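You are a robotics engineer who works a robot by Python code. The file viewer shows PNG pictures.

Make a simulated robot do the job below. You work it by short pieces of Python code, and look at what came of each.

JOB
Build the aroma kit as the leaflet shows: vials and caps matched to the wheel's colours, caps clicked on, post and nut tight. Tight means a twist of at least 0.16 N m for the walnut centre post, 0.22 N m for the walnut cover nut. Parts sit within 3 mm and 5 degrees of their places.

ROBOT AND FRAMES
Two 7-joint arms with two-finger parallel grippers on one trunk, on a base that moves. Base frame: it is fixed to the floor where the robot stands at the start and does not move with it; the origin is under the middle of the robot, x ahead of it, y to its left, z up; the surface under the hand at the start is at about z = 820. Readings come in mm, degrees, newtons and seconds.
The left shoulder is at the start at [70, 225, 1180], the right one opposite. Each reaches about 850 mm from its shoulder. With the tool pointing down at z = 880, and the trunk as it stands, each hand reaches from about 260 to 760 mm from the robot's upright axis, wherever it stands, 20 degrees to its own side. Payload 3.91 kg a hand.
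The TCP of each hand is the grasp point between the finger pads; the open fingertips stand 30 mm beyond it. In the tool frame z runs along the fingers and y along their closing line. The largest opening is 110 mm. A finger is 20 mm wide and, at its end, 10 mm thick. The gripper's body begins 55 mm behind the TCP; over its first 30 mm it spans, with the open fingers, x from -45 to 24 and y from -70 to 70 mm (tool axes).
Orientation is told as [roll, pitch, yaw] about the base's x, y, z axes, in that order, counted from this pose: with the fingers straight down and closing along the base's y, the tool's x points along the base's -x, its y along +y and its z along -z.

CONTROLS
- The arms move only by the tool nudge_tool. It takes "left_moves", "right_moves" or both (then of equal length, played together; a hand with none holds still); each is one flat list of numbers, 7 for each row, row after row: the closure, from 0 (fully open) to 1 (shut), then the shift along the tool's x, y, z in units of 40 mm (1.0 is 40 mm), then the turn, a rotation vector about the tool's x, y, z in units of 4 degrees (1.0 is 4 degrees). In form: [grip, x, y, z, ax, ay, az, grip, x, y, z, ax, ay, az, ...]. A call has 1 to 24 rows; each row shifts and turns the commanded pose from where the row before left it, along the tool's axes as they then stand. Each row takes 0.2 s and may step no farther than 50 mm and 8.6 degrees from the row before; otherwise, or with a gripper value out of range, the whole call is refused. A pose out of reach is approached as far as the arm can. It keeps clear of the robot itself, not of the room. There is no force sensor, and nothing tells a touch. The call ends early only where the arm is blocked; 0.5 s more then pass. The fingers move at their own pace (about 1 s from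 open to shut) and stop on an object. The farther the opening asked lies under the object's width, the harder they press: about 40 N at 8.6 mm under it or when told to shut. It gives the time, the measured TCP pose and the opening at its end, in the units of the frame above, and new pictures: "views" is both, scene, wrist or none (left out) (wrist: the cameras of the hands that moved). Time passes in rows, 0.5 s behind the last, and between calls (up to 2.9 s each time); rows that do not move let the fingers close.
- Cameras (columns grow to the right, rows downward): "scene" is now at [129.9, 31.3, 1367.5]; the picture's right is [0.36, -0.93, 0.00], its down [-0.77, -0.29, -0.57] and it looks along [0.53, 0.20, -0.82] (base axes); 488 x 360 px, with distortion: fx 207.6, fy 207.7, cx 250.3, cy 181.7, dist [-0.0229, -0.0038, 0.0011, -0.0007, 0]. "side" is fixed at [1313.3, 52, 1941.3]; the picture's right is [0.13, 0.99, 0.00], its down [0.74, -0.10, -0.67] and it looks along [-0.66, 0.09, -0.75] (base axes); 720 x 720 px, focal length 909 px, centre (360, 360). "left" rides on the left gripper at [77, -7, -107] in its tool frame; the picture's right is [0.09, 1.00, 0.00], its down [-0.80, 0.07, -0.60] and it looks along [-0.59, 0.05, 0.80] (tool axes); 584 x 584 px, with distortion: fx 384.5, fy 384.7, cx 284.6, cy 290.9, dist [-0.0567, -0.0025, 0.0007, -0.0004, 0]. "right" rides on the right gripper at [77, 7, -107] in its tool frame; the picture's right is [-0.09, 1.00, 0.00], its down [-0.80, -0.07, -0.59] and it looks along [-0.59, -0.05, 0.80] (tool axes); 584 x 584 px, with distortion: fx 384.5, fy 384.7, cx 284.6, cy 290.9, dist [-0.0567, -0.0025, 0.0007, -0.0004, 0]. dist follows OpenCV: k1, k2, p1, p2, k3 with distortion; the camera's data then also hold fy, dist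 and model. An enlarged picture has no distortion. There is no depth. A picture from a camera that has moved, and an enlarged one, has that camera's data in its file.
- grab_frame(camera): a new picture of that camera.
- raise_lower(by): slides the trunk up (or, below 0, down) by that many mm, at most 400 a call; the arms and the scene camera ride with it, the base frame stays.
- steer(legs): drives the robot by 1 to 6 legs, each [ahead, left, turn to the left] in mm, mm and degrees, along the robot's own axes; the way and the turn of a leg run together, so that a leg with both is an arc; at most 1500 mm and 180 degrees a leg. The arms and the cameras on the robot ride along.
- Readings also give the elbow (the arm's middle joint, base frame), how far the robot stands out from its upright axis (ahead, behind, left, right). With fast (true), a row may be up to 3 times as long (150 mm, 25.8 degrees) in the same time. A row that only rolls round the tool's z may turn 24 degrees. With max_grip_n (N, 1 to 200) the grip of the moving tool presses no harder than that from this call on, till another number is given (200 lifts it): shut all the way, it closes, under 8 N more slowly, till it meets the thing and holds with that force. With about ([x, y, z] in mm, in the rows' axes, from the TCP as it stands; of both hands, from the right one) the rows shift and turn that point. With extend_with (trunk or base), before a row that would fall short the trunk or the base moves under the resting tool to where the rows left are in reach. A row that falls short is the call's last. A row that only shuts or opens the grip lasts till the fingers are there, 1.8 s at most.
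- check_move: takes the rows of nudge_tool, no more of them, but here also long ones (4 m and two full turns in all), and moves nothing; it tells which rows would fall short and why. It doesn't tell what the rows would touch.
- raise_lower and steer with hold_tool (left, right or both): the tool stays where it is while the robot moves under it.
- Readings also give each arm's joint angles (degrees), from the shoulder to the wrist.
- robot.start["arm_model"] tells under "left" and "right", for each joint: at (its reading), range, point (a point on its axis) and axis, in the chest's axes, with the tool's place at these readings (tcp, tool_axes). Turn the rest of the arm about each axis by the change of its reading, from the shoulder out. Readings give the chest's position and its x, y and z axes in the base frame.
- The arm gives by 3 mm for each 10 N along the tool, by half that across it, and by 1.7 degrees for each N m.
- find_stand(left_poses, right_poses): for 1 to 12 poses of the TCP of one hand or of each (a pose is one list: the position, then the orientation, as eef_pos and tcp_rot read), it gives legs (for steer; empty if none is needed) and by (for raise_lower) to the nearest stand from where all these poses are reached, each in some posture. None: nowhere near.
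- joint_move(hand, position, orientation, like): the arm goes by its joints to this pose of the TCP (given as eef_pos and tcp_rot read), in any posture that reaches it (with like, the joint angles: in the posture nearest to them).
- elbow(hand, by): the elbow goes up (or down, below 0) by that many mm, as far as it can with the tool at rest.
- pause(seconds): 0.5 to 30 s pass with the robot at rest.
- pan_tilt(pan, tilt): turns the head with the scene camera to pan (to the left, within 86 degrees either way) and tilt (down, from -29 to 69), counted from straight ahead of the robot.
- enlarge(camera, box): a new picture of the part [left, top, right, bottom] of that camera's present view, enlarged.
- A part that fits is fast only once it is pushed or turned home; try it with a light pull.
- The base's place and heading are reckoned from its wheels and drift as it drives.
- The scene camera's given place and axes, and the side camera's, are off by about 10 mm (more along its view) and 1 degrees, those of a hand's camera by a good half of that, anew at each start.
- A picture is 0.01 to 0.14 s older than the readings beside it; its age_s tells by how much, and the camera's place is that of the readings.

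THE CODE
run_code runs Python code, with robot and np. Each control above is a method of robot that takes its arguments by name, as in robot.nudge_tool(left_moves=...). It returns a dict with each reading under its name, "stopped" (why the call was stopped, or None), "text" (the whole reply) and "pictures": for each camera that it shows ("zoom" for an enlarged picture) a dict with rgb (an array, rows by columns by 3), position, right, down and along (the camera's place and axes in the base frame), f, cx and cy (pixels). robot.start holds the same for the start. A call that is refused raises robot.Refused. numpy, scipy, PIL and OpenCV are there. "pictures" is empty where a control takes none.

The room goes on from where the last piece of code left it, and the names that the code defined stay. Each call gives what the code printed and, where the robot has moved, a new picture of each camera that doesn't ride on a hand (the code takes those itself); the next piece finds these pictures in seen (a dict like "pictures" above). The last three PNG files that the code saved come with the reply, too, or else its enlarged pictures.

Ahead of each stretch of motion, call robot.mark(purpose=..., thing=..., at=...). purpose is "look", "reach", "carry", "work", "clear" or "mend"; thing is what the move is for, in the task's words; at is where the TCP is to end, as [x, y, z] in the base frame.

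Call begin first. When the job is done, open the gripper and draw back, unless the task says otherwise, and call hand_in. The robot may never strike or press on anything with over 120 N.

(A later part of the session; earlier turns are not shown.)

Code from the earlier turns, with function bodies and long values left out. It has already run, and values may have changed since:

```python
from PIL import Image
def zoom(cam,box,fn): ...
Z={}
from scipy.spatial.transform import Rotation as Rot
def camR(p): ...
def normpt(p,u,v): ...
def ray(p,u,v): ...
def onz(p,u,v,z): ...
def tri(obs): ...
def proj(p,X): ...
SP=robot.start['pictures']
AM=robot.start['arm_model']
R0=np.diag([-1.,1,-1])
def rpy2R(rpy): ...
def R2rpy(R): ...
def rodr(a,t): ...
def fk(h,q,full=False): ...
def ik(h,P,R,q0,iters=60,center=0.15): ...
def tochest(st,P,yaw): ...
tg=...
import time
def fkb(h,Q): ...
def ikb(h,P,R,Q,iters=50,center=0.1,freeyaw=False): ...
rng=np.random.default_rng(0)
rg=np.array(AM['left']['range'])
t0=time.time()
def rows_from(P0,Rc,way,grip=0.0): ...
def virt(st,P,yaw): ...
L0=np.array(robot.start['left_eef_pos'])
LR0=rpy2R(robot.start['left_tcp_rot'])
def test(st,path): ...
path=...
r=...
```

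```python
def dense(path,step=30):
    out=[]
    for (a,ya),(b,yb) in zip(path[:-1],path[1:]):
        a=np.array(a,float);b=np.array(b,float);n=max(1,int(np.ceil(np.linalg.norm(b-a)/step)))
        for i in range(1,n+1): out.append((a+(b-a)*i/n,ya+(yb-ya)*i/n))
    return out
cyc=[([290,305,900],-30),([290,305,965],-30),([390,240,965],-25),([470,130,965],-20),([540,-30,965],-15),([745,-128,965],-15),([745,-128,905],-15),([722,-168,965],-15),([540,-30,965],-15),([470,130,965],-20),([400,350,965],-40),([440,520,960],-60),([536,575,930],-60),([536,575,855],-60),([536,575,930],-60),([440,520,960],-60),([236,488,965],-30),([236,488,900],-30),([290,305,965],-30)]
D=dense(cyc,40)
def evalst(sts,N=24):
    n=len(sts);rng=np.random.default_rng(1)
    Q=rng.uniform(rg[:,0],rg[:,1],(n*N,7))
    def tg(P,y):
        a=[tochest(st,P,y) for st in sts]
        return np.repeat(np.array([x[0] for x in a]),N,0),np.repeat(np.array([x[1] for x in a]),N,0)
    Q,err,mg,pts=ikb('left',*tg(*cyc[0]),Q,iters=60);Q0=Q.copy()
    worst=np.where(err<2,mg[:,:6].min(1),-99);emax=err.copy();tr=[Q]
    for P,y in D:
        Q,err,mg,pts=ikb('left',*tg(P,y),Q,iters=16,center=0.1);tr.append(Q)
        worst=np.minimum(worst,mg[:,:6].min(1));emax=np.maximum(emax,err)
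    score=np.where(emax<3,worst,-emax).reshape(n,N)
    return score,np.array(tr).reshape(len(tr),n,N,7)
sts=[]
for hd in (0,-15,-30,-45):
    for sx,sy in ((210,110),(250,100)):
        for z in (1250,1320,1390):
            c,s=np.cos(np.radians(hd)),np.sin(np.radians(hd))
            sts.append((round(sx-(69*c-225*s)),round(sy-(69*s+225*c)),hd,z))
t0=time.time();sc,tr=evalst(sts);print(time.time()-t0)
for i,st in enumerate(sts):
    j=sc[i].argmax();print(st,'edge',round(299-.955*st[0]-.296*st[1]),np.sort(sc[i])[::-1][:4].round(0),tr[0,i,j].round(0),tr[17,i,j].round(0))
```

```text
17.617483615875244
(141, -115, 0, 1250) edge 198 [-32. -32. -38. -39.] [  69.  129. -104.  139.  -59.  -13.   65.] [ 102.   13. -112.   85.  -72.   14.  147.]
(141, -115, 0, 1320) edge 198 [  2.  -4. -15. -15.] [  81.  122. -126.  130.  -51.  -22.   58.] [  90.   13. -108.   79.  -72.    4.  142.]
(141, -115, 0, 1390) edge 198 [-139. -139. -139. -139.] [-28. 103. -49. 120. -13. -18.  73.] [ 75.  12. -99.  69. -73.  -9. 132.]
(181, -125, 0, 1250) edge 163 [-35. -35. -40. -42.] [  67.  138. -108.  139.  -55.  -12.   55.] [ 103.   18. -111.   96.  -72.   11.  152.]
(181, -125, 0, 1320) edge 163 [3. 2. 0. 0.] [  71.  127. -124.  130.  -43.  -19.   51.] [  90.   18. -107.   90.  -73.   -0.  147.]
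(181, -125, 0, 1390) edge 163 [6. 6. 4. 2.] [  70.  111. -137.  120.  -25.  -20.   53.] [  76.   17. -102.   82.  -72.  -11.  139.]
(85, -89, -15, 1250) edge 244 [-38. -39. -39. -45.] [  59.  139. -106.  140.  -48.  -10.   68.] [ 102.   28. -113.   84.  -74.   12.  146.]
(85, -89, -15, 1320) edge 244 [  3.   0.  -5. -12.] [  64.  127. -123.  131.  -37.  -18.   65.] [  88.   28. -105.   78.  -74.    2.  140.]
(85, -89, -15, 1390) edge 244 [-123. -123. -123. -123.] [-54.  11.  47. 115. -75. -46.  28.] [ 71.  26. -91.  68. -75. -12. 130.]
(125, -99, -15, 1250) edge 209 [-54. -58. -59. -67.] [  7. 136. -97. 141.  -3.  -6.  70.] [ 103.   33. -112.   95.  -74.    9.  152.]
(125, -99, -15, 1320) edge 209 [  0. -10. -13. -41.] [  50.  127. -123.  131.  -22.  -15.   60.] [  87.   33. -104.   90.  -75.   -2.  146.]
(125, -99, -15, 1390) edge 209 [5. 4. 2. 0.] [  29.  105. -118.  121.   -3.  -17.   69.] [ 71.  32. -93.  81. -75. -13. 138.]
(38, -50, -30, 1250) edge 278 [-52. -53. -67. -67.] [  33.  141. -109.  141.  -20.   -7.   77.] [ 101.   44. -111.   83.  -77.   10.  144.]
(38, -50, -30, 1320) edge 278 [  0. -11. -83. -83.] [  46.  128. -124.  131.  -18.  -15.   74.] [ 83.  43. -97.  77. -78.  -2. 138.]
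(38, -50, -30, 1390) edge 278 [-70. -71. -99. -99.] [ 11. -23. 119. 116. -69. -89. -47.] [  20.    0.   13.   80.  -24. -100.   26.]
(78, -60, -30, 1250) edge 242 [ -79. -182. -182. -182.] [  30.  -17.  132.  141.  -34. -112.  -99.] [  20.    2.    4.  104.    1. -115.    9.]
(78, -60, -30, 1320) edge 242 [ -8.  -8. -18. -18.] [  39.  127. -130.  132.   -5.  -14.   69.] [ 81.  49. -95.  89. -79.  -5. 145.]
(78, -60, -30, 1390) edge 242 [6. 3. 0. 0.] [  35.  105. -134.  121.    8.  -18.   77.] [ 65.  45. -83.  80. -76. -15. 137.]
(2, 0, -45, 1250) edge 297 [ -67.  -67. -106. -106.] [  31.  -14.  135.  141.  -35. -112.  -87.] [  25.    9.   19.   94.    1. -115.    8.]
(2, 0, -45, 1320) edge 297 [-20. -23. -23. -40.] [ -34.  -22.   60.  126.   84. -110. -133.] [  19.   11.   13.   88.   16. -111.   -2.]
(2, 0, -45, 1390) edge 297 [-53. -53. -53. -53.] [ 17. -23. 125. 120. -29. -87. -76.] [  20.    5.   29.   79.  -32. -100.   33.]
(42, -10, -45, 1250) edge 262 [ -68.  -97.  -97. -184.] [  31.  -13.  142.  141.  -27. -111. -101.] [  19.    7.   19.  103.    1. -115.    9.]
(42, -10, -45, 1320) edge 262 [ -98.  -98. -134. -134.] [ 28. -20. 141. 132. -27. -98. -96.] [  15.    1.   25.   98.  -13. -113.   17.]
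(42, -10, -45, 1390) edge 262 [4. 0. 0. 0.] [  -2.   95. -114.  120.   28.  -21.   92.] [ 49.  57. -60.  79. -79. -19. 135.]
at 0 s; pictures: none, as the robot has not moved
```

```python
import datetime;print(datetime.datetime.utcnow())
def stand(sx,sy,hd,z):
    c,s=np.cos(np.radians(hd)),np.sin(np.radians(hd))
    return (round(sx-(69*c-225*s)),round(sy-(69*s+225*c)),hd,z)
def mkpath(yv=-30,yw=-15):
    return [([480,170,1000],-20),([400,320,965],yv),([290,305,900],yv),([290,305,965],yv),([400,250,965],yv),([480,130,965],-20),([545,-30,965],yw),([745,-128,965],yw),([745,-128,905],yw),([722,-168,965],yw),([545,-30,965],yw),([480,130,965],-20),([400,350,965],-40),([440,520,960],-60),([536,575,930],-60),([536,575,855],-60),([440,520,960],-60),([236,488,965],yv),([236,488,900],yv),([400,300,965],yv)]
t0=time.time()
for hd in (0,-10,-20,-30):
    for sx,sy in ((200,100),(230,100)):
        for z in (1280,1330,1380):
            st=stand(sx,sy,hd,z)
            try:
                r=test(st,mkpath());print((sx,sy),st,r['text'][:150])
            except robot.Refused as e: print(st,e)
print(time.time()-t0, r['left hand would fall short'])
```

```text
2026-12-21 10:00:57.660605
(200, 100) (131, -125, 0, 1280) left hand would fall short: row 7, 8, 9, 10, 11, 12, 13, 14, 16 (row 7: joint 1, 2 at its end (1 is at the shoulder); short by 48.0 mm and 1.0 degrees
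(200, 100) (131, -125, 0, 1330) left hand would fall short: row 7, 8, 9, 10, 11, 12, 15, 16, 17 (row 7: joint 1, 2 at its end (1 is at the shoulder); short by 85.0 mm and 2.0 degrees
(200, 100) (131, -125, 0, 1380) left hand would fall short: row 7, 8, 9, 10, 11, 12, 15, 16, 17 (row 7: joint 1, 2 at its end (1 is at the shoulder); short by 140.0 mm and 4.0 degree
(230, 100) (161, -125, 0, 1280) left hand would fall short: row 8, 9, 10, 11 (row 8: the arm would meet the other arm; short by 218.0 mm and 0.0 degrees; another posture of the arm r
(230, 100) (161, -125, 0, 1330) left hand would fall short: row 7, 8, 9, 10, 11, 12, 15, 16, 17 (row 7: joint 1, 2 at its end (1 is at the shoulder); short by 77.0 mm and 2.0 degrees
(230, 100) (161, -125, 0, 1380) left hand would fall short: row 7, 8, 9, 10, 11, 12, 15, 16, 17 (row 7: joint 1, 2 at its end (1 is at the shoulder); short by 131.0 mm and 3.0 degree
(200, 100) (93, -110, -10, 1280) left hand would fall short: row 8, 9, 10, 11, 13, 14, 15, 16 (row 8: joint 1, 2 at its end (1 is at the shoulder); short by 219.0 mm and 0.0 degrees; 
(200, 100) (93, -110, -10, 1330) left hand would fall short: row 7, 8, 9, 10, 11, 15, 16, 17 (row 7: joint 1, 2 at its end (1 is at the shoulder); short by 34.0 mm and 1.0 degrees; an
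(200, 100) (93, -110, -10, 1380) left hand would fall short: row 7, 8, 9, 10, 11, 12, 15, 16, 17 (row 7: joint 1, 2 at its end (1 is at the shoulder); short by 88.0 mm and 2.0 degrees
(230, 100) (123, -110, -10, 1280) left hand would fall short: row 8, 9, 10, 11 (row 8: the arm would meet the other arm; short by 195.0 mm and 0.0 degrees; another posture of the arm r
(230, 100) (123, -110, -10, 1330) left hand would fall short: row 11, 12, 13 (row 11: the arm would meet the other arm; short by 74.0 mm and 0.0 degrees; another posture of the arm rea
(230, 100) (123, -110, -10, 1380) every row is in reach
(200, 100) (58, -88, -20, 1280) left hand would fall short: row 8, 9, 10, 11, 13, 14, 15, 16 (row 8: joint 1, 2 at its end (1 is at the shoulder); short by 151.0 mm and 0.0 degrees; 
(200, 100) (58, -88, -20, 1330) every row is in reach
(200, 100) (58, -88, -20, 1380) left hand would fall short: row 9, 10, 16 (row 9: joint 3 at its end (1 is at the shoulder); short by 49.0 mm and 0.0 degrees; another posture of the 
(230, 100) (88, -88, -20, 1280) left hand would fall short: row 4 (row 4: joint 2, 4 at its end (1 is at the shoulder); short by 5.0 mm and 0.0 degrees; another posture of the arm re
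(230, 100) (88, -88, -20, 1330) every row is in reach
(230, 100) (88, -88, -20, 1380) every row is in reach
(200, 100) (28, -60, -30, 1280) left hand would fall short: row 8, 9, 10, 11, 12, 13, 14, 15, 16, 17, 18, 19, 20 (row 8: joint 1, 2 at its end (1 is at the shoulder); short by 96.0 m
(200, 100) (28, -60, -30, 1330) every row is in reach
(200, 100) (28, -60, -30, 1380) left hand would fall short: row 9, 16 (row 9: joint 3 at its end (1 is at the shoulder); short by 41.0 mm and 0.0 degrees; another posture of the arm 
(230, 100) (58, -60, -30, 1280) left hand would fall short: row 4, 5, 6 (row 4: joint 2, 4 at its end (1 is at the shoulder); short by 7.0 mm and 0.0 degrees; another posture of the 
(230, 100) (58, -60, -30, 1330) every row is in reach
(230, 100) (58, -60, -30, 1380) every row is in reach
Traceback (most recent call last):
  File "code11", line 15, in <module>
    print(time.time()-t0, r['left hand would fall short'])
                          ~^^^^^^^^^^^^^^^^^^^^^^^^^^^^^^
KeyError: 'left hand would fall short'
at 0 s; pictures: scene, side
```

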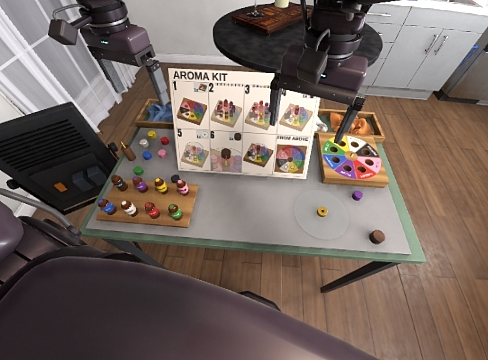

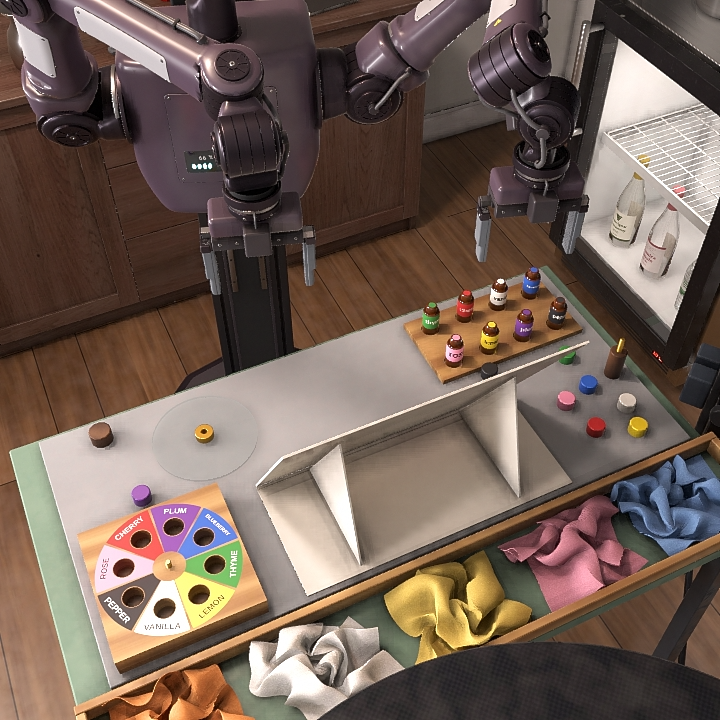

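```python
Z['l0_f1']=zoom('left',[80,190,200,310],'a.png')
Z['l0_f2']=zoom('left',[380,220,500,340],'b.png')
Z['s_lf']=zoom('side',[465,160,595,290],'c.png')
Z['l0_caps']=robot.enlarge(camera='left',box=[310,50,510,250])['pictures']['zoom']
Z['l0_rack']=robot.enlarge(camera='left',box=[180,0,400,110])['pictures']['zoom']
Z['r0_wheel']=robot.enlarge(camera='right',box=[100,200,290,390])['pictures']['zoom']
Z['r0_cover']=robot.enlarge(camera='right',box=[0,30,260,290])['pictures']['zoom']
for sgn,k in((-1,'l0_f1'),(1,'l0_f2')):
    pts=np.array([[x,sgn*y,30] for x in(-10,10) for y in (55,65)])@LR0.T+L0
    print(proj(Z[k],pts),proj(Z['s_lf'],pts))
```

```text
[[353.72 312.83]
 [238.79 304.29]
 [324.86 103.6 ]
 [200.59  93.62]] [[103.93 575.16]
 [ 63.65 578.78]
 [ 85.86 520.59]
 [ 46.   524.14]]
[[135.3  259.04]
 [241.29 266.92]
 [200.9   65.24]
 [314.79  74.39]] [[543.16 535.65]
 [582.74 532.09]
 [520.59 481.93]
 [559.78 478.45]]
at 0 s; pictures: a.png, b.png, c.png
```

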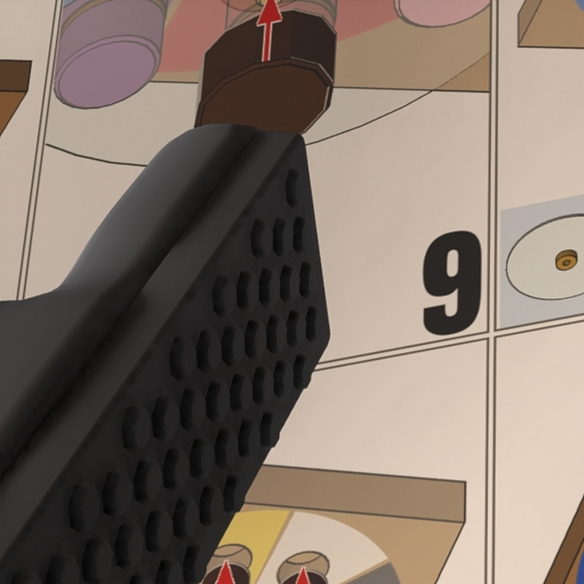

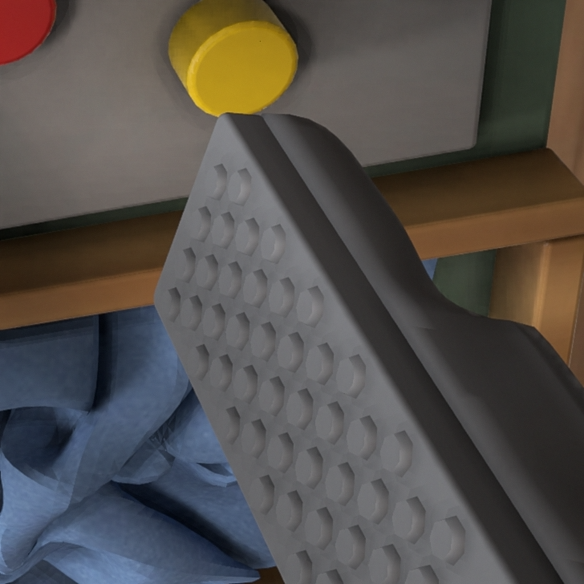

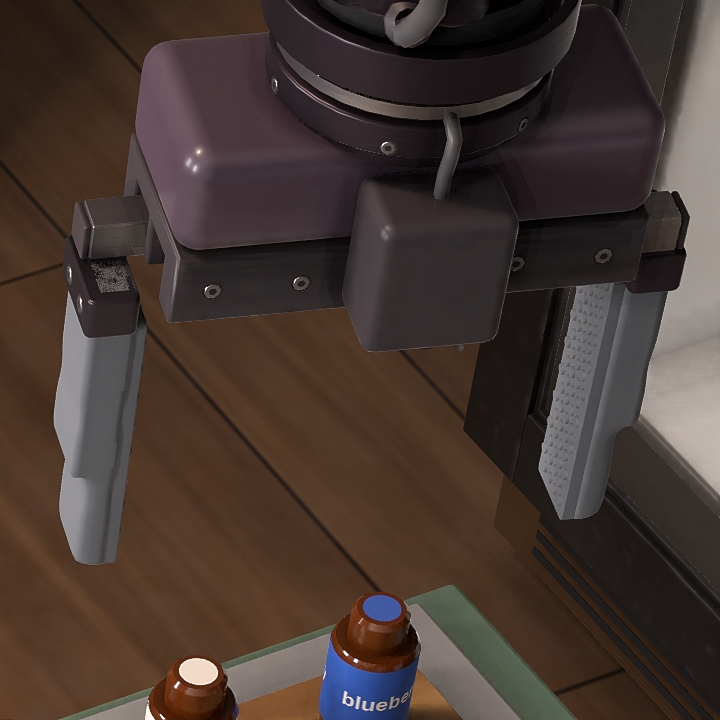

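```python
ST=stand(230,100,-25,1340);print(ST)
from scipy.spatial.transform import Slerp
def w2c(st,P,R):
    x,y,hd,z=st;Rz=Rot.from_euler('z',hd,degrees=True).as_matrix()
    return Rz.T@(np.array(P,float)-[x+3,y+2,z]),Rz.T@R
R0r=np.array(robot.start['right_eef_pos']);RR0=rpy2R(robot.start['right_tcp_rot'])
def lookpose(C,T,roll,off=18):
    v=np.array(T,float)-C;v/=np.linalg.norm(v)
    vt=np.array([-np.sin(np.radians(off)),0,np.cos(np.radians(off))])
    up=np.array([0,0,1.]);a=up-v*(up@v);a/=np.linalg.norm(a)
    a=rodr(v,np.radians(roll))@a
    at=np.array([-np.cos(np.radians(off)),0,-np.sin(np.radians(off))])
    R=np.c_[v,a,np.cross(v,a)]@np.c_[vt,at,np.cross(vt,at)].T
    return np.array(C)-R@np.array([77,7,-107]),R
for C in ([520,-470,1050],[480,-450,1080]):
  for roll in range(0,360,45):
    P,R=lookpose(np.array(C,float),[685,-121,885],roll)
    p,r=w2c(ST,P,R)
    ang=np.degrees(Rot.from_matrix(RR0.T@r).magnitude())
    t=robot.check_move(right_moves=rows_from(R0r,RR0,[(p+[3,2,1180.5],r)],0.))['text']
    q,err,mg=ik('right',p,r,AM['right']['at'])
    print(C,roll,P.round(0),round(ang),q.round(0),round(err),t[:110])
```

```text
(72, -75, -25, 1340)
[520, -470, 1050] 0 [ 582. -354. 1038.] 100 [ 133.   -4. -147.   89.   67.   42. -172.] 447 right hand would fall short: row 1 (row 1: joint 3, 7 at its end (1 is at the shoulder); short by 244.0 mm and
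[520, -470, 1050] 45 [ 603. -372. 1022.] 75 [  68.    4. -138.    7.   69.   79. -172.] 20 right hand would fall short: row 1 (row 1: joint 3, 7 at its end (1 is at the shoulder); short by 244.0 mm and
[520, -470, 1050] 90 [ 604. -385.  994.] 69 [  64.    1. -117.    2.   12.   96. -172.] 68 right hand would fall short: row 1 (row 1: joint 3, 7 at its end (1 is at the shoulder); short by 198.0 mm and
[520, -470, 1050] 135 [ 585. -387.  970.] 87 [  60.    7. -105.    8.    0.   94. -164.] 1 every row is in reach
[520, -470, 1050] 180 [ 556. -377.  964.] 117 [  57.   30. -101.   50.   14.   67. -115.] 0 every row is in reach
[520, -470, 1050] 225 [ 535. -360.  979.] 153 [ 47.  45. -80.  77.  -9.  41. -92.] 0 every row is in reach
[520, -470, 1050] 270 [ 534. -346. 1007.] 170 [  67.   50. -103.   94.   -1.   20.  -35.] 0 right hand would fall short: row 1 (row 1: joint 1, 3, 7 at its end (1 is at the shoulder); short by 271.0 mm 
[520, -470, 1050] 315 [ 554. -344. 1031.] 133 [ 160.  -23. -147.  118.   62.   20. -172.] 547 right hand would fall short: row 1 (row 1: joint 3, 7 at its end (1 is at the shoulder); short by 249.0 mm and
[480, -450, 1080] 0 [ 555. -343. 1059.] 93 [ 149.  -17. -147.  112.   57.   29. -172.] 450 right hand would fall short: row 1 (row 1: joint 3, 7 at its end (1 is at the shoulder); short by 214.0 mm and
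[480, -450, 1080] 45 [ 573. -363. 1045.] 68 [ 107.   13. -147.   66.   56.   48. -172.] 210 right hand would fall short: row 1 (row 1: joint 3, 7 at its end (1 is at the shoulder); short by 212.0 mm and
[480, -450, 1080] 90 [ 572. -379. 1017.] 65 [  80.   18. -145.   41.   59.   62. -150.] 0 right hand would fall short: row 1 (row 1: joint 3, 7 at its end (1 is at the shoulder); short by 161.0 mm and
[480, -450, 1080] 135 [ 551. -380.  994.] 87 [  71.   30. -124.   53.   36.   64. -134.] 0 every row is in reach
[480, -450, 1080] 180 [ 524. -366.  988.] 120 [  59.   45. -100.   75.    6.   49. -121.] 0 every row is in reach
[480, -450, 1080] 225 [ 505. -346. 1003.] 157 [ 47.  54. -83.  95.  -3.  25. -87.] 0 every row is in reach
[480, -450, 1080] 270 [ 507. -331. 1030.] 165 [  67.   57. -101.  108.   -4.    4.  -34.] 0 right hand would fall short: row 1 (row 1: joint 1, 3, 7 at its end (1 is at the shoulder); short by 247.0 mm 
[480, -450, 1080] 315 [ 527. -330. 1053.] 127 [ 164.  -23. -147.  122.   58.   13. -172.] 496 right hand would fall short: row 1 (row 1: joint 3, 7 at its end (1 is at the shoulder); short by 220.0 mm and
at 0 s; pictures: scene, side
```

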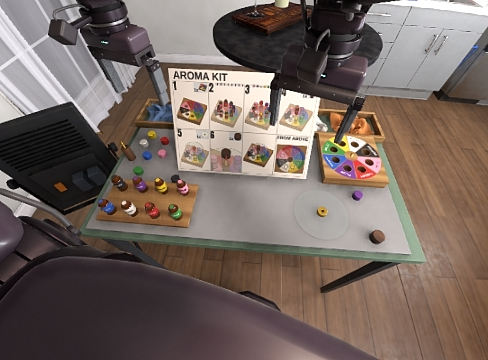

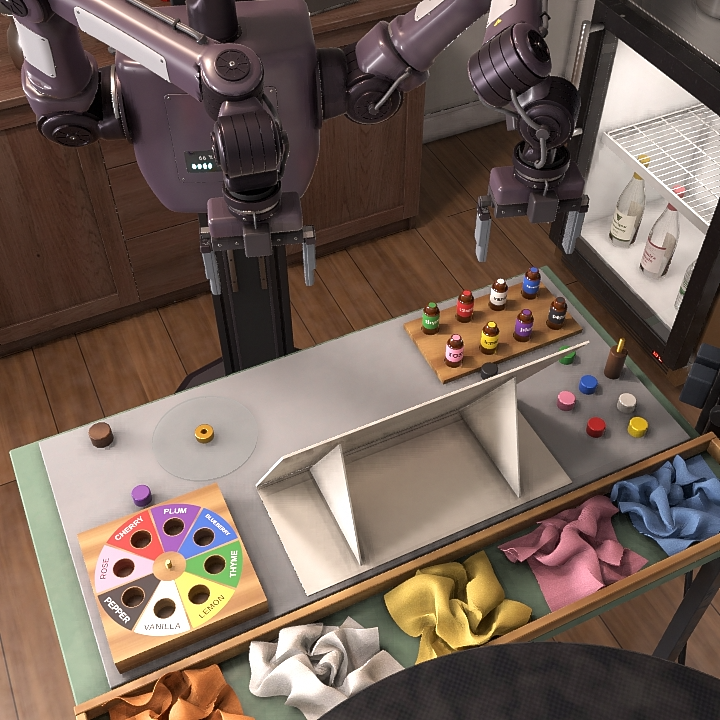

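```python
robot.mark(purpose='reach',thing='the vials and the wheel (working stand)',at=[622,104,1305])
r=robot.raise_lower(by=160);print(r['text'])
r=robot.steer(legs=[[88,-56,-25]]);print(r['text'])
last=r
```

```text
t: 2.5
left_eef_pos: [421.5, 393.5, 1303.3]
left_tcp_rot: [-0.2, 0.1, 0.0]
left_width: 110.1
left_joint angles: [-8.6, 136.3, 17.5, 101.0, -83.8, 45.6, 114.7]
left_elbow: [121.4, 428.4, 1556.6]
right_eef_pos: [443.2, 36.4, 1310.9]
right_tcp_rot: [-0.2, 0.1, 0.0]
right_width: 109.8
right_joint angles: [155.5, -2.5, -129.2, 91.4, -43.5, 64.2, -171.9]
right_elbow: [204.3, -197.0, 1605.1]
trunk travel left (down, up): [-835.0, 105.0]
robot x, y, heading: [-2.0, -2.3, 0.0]
stands out: [488.0, 265.0, 509.0, 286.0]
chest position: [4.1, 3.5, 1339.4]
chest axes: [[1.0, 0.0, -0.0036], [0.0, 1.0, -0.002], [0.0036, 0.002, 1.0]]
head pan, tilt: [20.9, 55.1]
t: 4.8
left_eef_pos: [622.3, 96.6, 1304.7]
left_tcp_rot: [0.0, 0.3, -25.5]
left_width: 110.1
left_joint angles: [-8.5, 136.4, 17.5, 100.9, -83.9, 45.7, 114.6]
left_elbow: [367.4, 259.4, 1554.8]
right_eef_pos: [488.2, -231.9, 1310.3]
right_tcp_rot: [-0.1, 0.2, -25.6]
right_width: 109.8
right_joint angles: [155.6, -2.4, -129.1, 91.4, -43.5, 64.4, -171.9]
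right_elbow: [173.1, -338.0, 1605.3]
trunk travel left (down, up): [-835.0, 105.0]
robot x, y, heading: [68.2, -70.7, -25.5]
stands out: [489.0, 265.0, 507.0, 288.0]
chest position: [77.7, -73.9, 1339.8]
chest axes: [[0.9019, -0.4319, -0.0042], [0.4319, 0.9019, -0.001], [0.0042, -0.0009, 1.0]]
head pan, tilt: [20.9, 55.1]
at 5 s; pictures: scene, side
```

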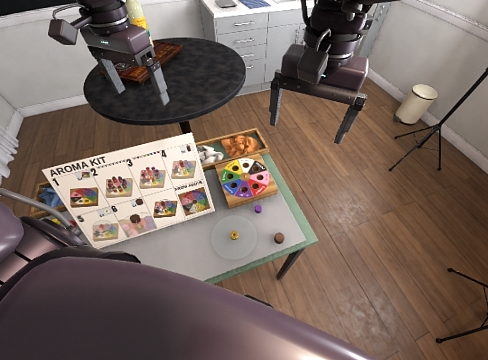

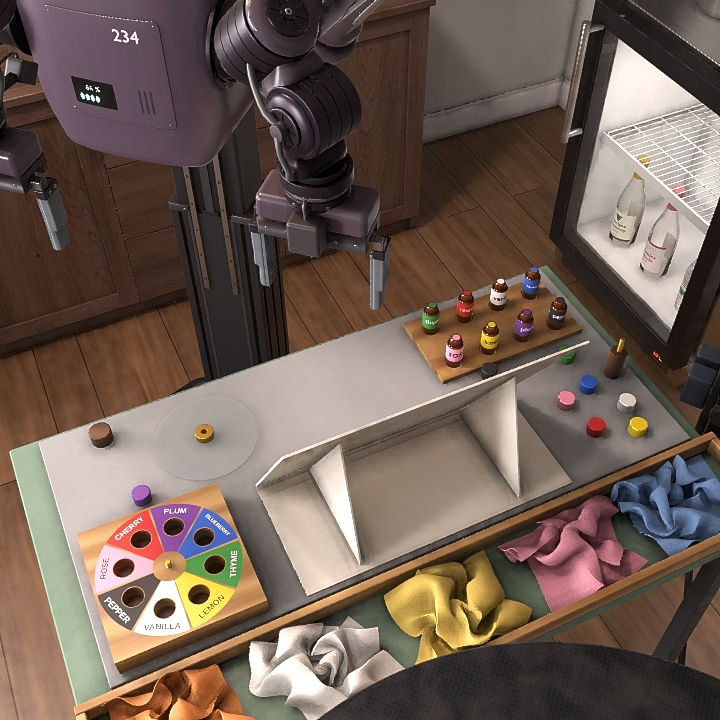

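```python
def pose(r,h='left'): return np.array(r[h+'_eef_pos'],float),rpy2R(r[h+'_tcp_rot'])
def grab(cam): 
    r=robot.grab_frame(camera=cam); return r['pictures'][cam]
def enl(cam,box): return robot.enlarge(camera=cam,box=[int(round(b)) for b in box])['pictures']['zoom']
def save(fn,*ims):
    ims=[i['rgb'] if isinstance(i,dict) else i for i in ims];H=max(i.shape[0] for i in ims)
    Image.fromarray(np.hstack([np.pad(i,((0,H-i.shape[0]),(0,0),(0,0))) for i in ims])).save(fn)
r=robot.grab_frame(camera='left');print(r['text'],r.keys())
Z['l1']=r['pictures']['left'];Z['r1']=grab('right')
save('a.png',Z['l1'],Z['r1'])
save('b.png',enl('scene',[125,140,205,200]),enl('scene',[60,175,160,250]))
print({a:b for a,b in Z['l1'].items() if a!='rgb'})
P,R=pose(last);print(R.T@(Z['l1']['position']-P),R.T@camR(Z['l1']))
print(LR0.T@(SP['left']['position']-L0),LR0.T@camR(SP['left']))
```

```text
taken dict_keys(['stopped', 'text', 'taken', 'pictures'])
{'position': array([ 549. ,  125.6, 1413.1]), 'right': array([ 0.35,  0.94, -0.  ]), 'down': array([ 0.75, -0.28,  0.59]), 'along': array([ 0.55, -0.21, -0.81]), 'f': 384.5, 'cx': 284.6, 'cy': 290.9, 'fy': 384.7, 'dist': array([-0.06, -0.  ,  0.  , -0.  ,  0.  ]), 'model': 'radial', 'age_s': 0.038}
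[  79.21   -5.38 -107.99] [[ 0.09 -0.8  -0.59]
 [ 1.    0.07  0.05]
 [ 0.   -0.6   0.8 ]]
[  77.49   -6.89 -108.05] [[ 0.09 -0.8  -0.59]
 [ 1.    0.07  0.05]
 [-0.   -0.6   0.8 ]]
at 5 s; pictures: a.png, b.png
```

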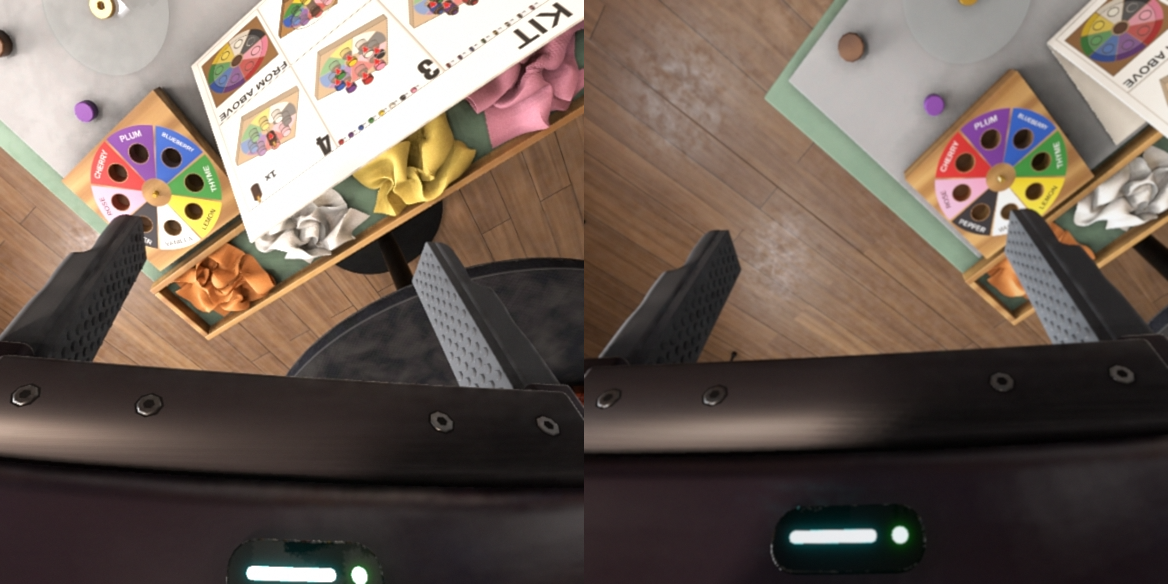

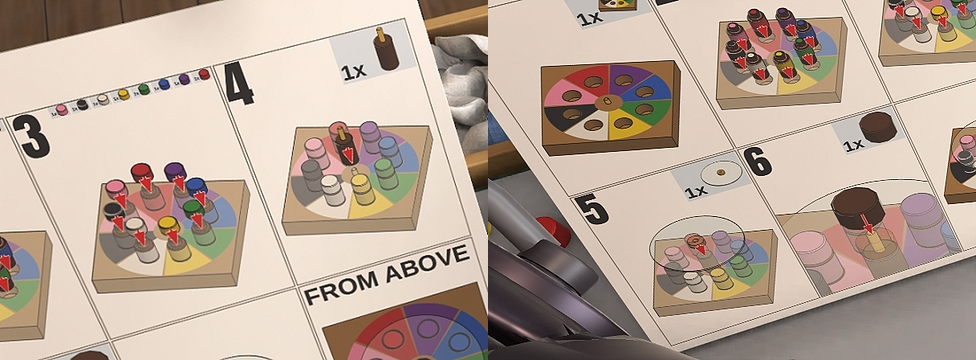

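```python
Z['l1_wheel']=enl('left',[60,95,250,285]);Z['r1_wheel']=enl('right',[320,85,510,275])
def Y(yaw): return rpy2R([0,0,yaw])
CMD={h:pose(last,h) for h in('left','right')};GRIP={'left':0.,'right':0.}
def g_of(w): return float(np.clip(1-w/110.,0,1))
def curve(P0,R0_,way,blend=40):
    pts=[np.array(P0,float)]+[np.array(w[0],float) for w in way]
    Rs=[R0_]+[(Y(w[1]) if np.isscalar(w[1]) else w[1]) for w in way]
    L=[np.linalg.norm(b-a) for a,b in zip(pts[:-1],pts[1:])];n=len(L)
    def lin(u):
        i=min(int(u),n-1);return pts[i]+(pts[i+1]-pts[i])*(u-i)
    U=np.linspace(0,n,n*200+1);PP=np.array([lin(u) for u in U])
    for i in range(1,n):
        b=way[i-1][2] if len(way[i-1])>2 else blend
        if b<=0 or L[i-1]<1e-6 or L[i]<1e-6: continue
        fa=min(b/L[i-1],.5 if i>1 else .9);fb=min(b/L[i],.5 if i<n-1 else .9);A=lin(i-fa);B=lin(i+fb)
        m=(U>=i-fa)&(U<=i+fb);t=np.where(U[m]<i,(U[m]-i+fa)/fa*.5,.5+(U[m]-i)/fb*.5)[:,None]
        PP[m]=(1-t)**2*A+2*t*(1-t)*pts[i]+t*t*B
    RR=Slerp(np.arange(n+1),Rot.from_matrix(np.array(Rs)))(U)
    return U,PP,RR
def plan(h,way,vmax=47,acc=22,vend=4,blend=40,n=None,start=None,wmax=8.0):
    P0,Rc=start or CMD[h];U,PP,RR=curve(P0,Rc,way,blend)
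    dp=np.linalg.norm(np.diff(PP,axis=0),axis=1);da=np.degrees((RR[:-1].inv()*RR[1:]).magnitude())
    ds=np.maximum(dp,da*vmax/wmax)+1e-9;s=np.r_[0,np.cumsum(ds)]
    sm=(s[1:]+s[:-1])/2
    v=np.minimum(vmax,np.minimum(np.sqrt(16+2*acc*sm),np.sqrt(vend**2+2*acc*(s[-1]-sm))))
    T=np.r_[0,np.cumsum(ds/v)];N=n or max(1,int(np.ceil(T[-1])))
    u=np.interp(np.linspace(0,T[-1],N+1)[1:],T,U);u[-1]=U[-1]
    sl=Slerp(U,RR)
    return [(np.array([np.interp(x,U,PP[:,k]) for k in range(3)]),sl(x).as_matrix()) for x in u]
def torows(h,ps,grip=None):
    g=GRIP[h] if grip is None else grip
    gs=[g]*len(ps) if np.isscalar(g) else list(g)
    return rows_from(*CMD[h],[(p,R,x) for (p,R),x in zip(ps,gs)])
LOG=[]
def go(left=None,right=None,gl=None,gr=None,views='none',quiet=False,**kw):
    global last
    a={}
    if left: a['left_moves']=torows('left',left,gl)
    if right: a['right_moves']=torows('right',right,gr)
    r=robot.nudge_tool(views=views,**a,**kw) if views!='none' else robot.nudge_tool(**a,**kw)
    last=r
    for h,ps in(('left',left),('right',right)):
        if not ps: continue
        CMD[h]=ps[-1];GRIP[h]=a[h+'_moves'][-7]
        P,R=pose(r,h);e=P-CMD[h][0];er=np.degrees(Rot.from_matrix(R@CMD[h][1].T).as_rotvec())
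        LOG.append((h,CMD[h],P,R))
        if not quiet: print(h,'t',r['t'],'cmd',CMD[h][0].round(1),'err',e.round(1),er.round(1),'w',r[h+'_width'],'q',np.round(r[h+'_joint angles']).astype(int),'chest z',r['chest position'][2])
    if r['stopped']: print('STOPPED',r['stopped']);print(r['text'])
    return r
def chk(h,way,start=None):
    way=[(w[0],Y(w[1]) if np.isscalar(w[1]) else w[1]) for w in way]
    return robot.check_move(**{h+'_moves':rows_from(*CMD[h],way,GRIP[h])})['text'].split('\n')[0][:230]
PARK=lookpose(np.array([490.,-460,1070]),[685,-121,885],160)
print(PARK[0],R2rpy(PARK[1]),chk('right',[PARK]))
y=-15
back=[([236,488,900],y),([236,488,965],y),([400,270,965],y),([480,130,965],y),([520,20,965],y),([560,-130,965],y),([560,-130,1000],y),([520,20,965],y),([480,130,965],y),([400,260,965],y),([290,305,965],y),([290,305,900],y)]
for first in ([([236,488,1000],y)],[([470,250,1130],y),([236,488,1000],y)],[([490,170,1050],y),([380,340,1040],y),([236,488,1000],y)],[([480,170,1000],y),([380,340,1000],y),([236,488,1000],y)]):
    print(len(first),chk('left',first+back))
```

```text
[ 544.24 -380.06  980.03] [ 65.    70.05 -47.45] every row is in reach
1 left hand would fall short: row 1, 2, 3, 4 (row 1: joint 2, 5 at its end (1 is at the shoulder); short by 248.0 mm and 4.0 degrees; another posture of the arm reaches the last pose; with extend_with the robot looks for a place fro
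2 left hand would fall short: row 2, 3, 4, 5 (row 2: joint 2, 5 at its end (1 is at the shoulder); short by 222.0 mm and 0.0 degrees; another posture of the arm reaches the last pose; with extend_with the robot looks for a place fro
3 every row is in reach
3 every row is in reach
at 5 s; pictures: scene, side, 079_zoom.png, 080_zoom.png
```

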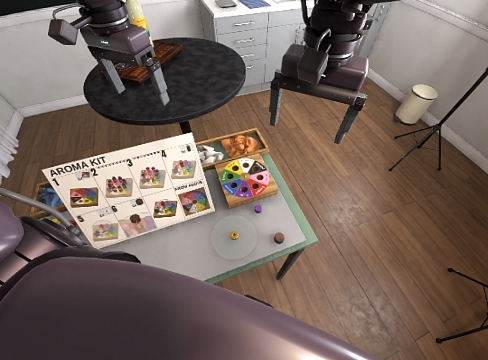

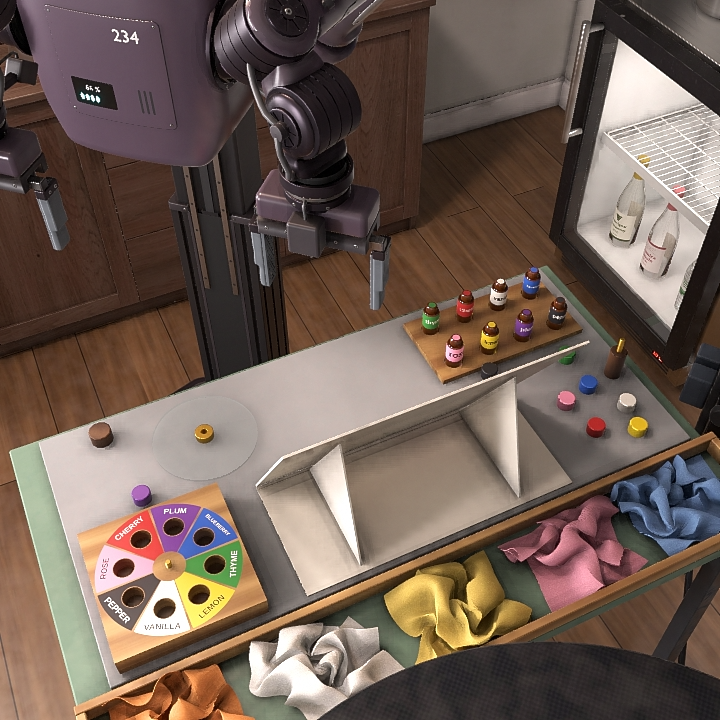

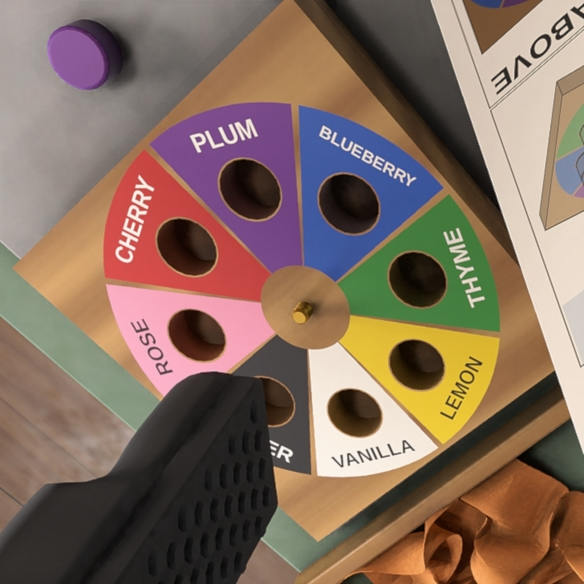

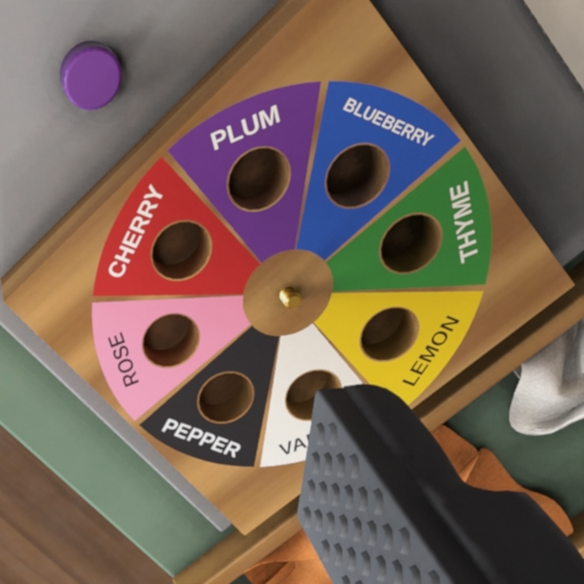

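```python
pl=plan('left',[([490,170,1050],-15,90),([380,340,1035],-15,60),([320,403,1015],-15)],n=19)
pr=plan('right',[PARK],n=19)
print(max(np.linalg.norm(a[0]-b[0]) for a,b in zip(pl[:-1],pl[1:])),max(np.degrees(Rot.from_matrix(a[1].T@b[1]).magnitude()) for a,b in zip(pr[:-1],pr[1:])))
c=robot.check_move(left_moves=torows('left',pl),right_moves=torows('right',pr));print(c['text'])
if 'short' not in c['text']:
    robot.mark(purpose='reach',thing='the blueberry vial',at=[236,488,897])
    r=go(left=pl,right=pr,gl=g_of(48),views='wrist')
    Z['l2']=r['pictures']['left'];Z['r2']=r['pictures']['right'];save('a.png',Z['l2'],Z['r2'])
    P,R=CMD['left'];print(R.T@(Z['l2']['position']-P))
```

```text
34.508682146628665 6.1562031517621
every row is in reach
left t 9.8 cmd [ 320.  403. 1015.] err [-0.6  3.4 -0.2] [-0.1  0.   0. ] w 47.9 q [  26  143 -106  125  -16   13   84] chest z 1339.4
right t 9.8 cmd [ 544.2 -380.1  980. ] err [-1.4  0.8  2. ] [-0. -0.  0.] w 109.8 q [  62   36 -101   60    2   63 -141] chest z 1339.4
[  77.22   -3.92 -106.2 ]
at 10 s; pictures: scene, side, a.png
```

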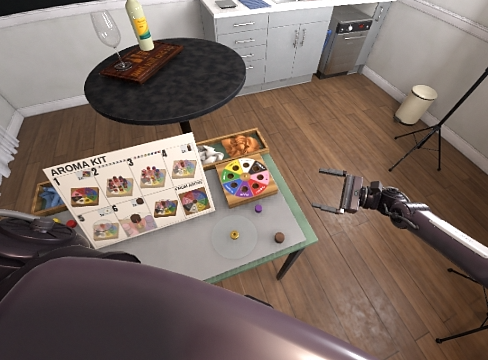

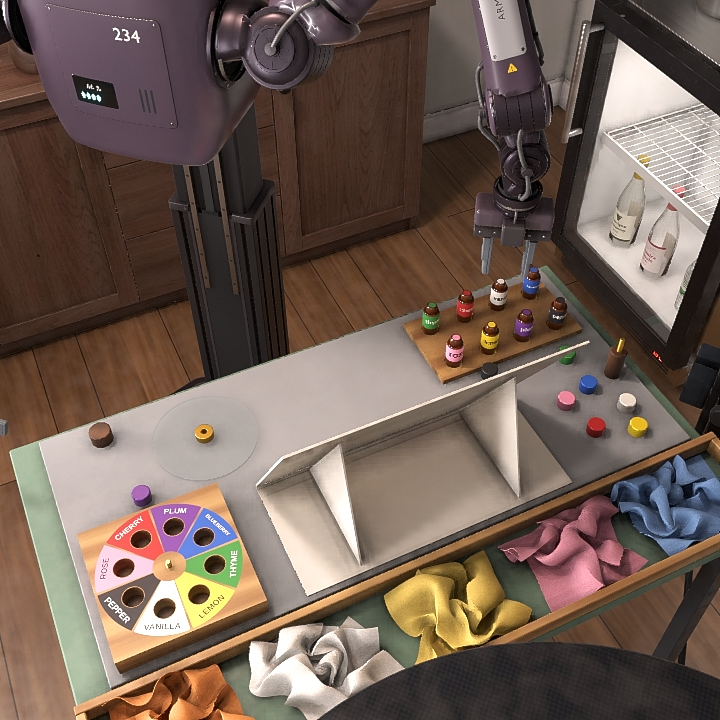

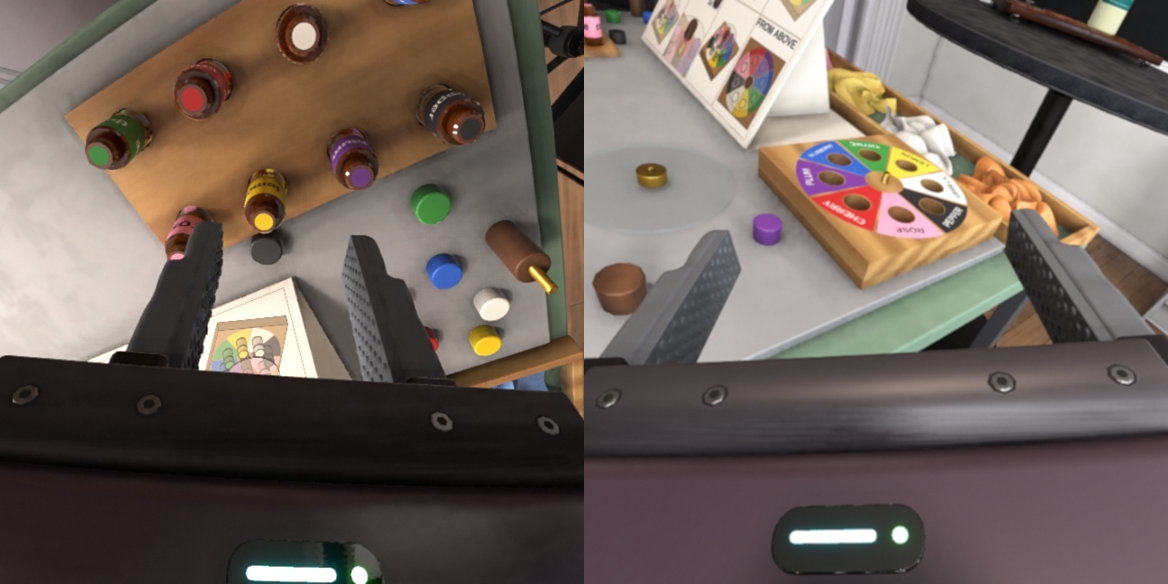

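```python
Z['l2_a']=enl('left',[70,0,350,280]);Z['l2_b']=enl('left',[310,80,590-6,354]);
Z['l2_f1']=enl('left',[160,195,260,295]);Z['l2_f2']=enl('left',[310,210,410,310])
Z['s2_f']=enl('side',[455,215,575,335]);Z['r2_wheel']=enl('right',[170,80,420,330])
Z['r2_cover']=enl('right',[0,130,210,340])
save('a.png',Z['l2_a'],Z['l2_b']);save('b.png',Z['l2_f1'],Z['l2_f2']);save('c.png',Z['s2_f'],Z['r2_wheel'])
```

```text
at 10 s; pictures: a.png, b.png, c.png
```

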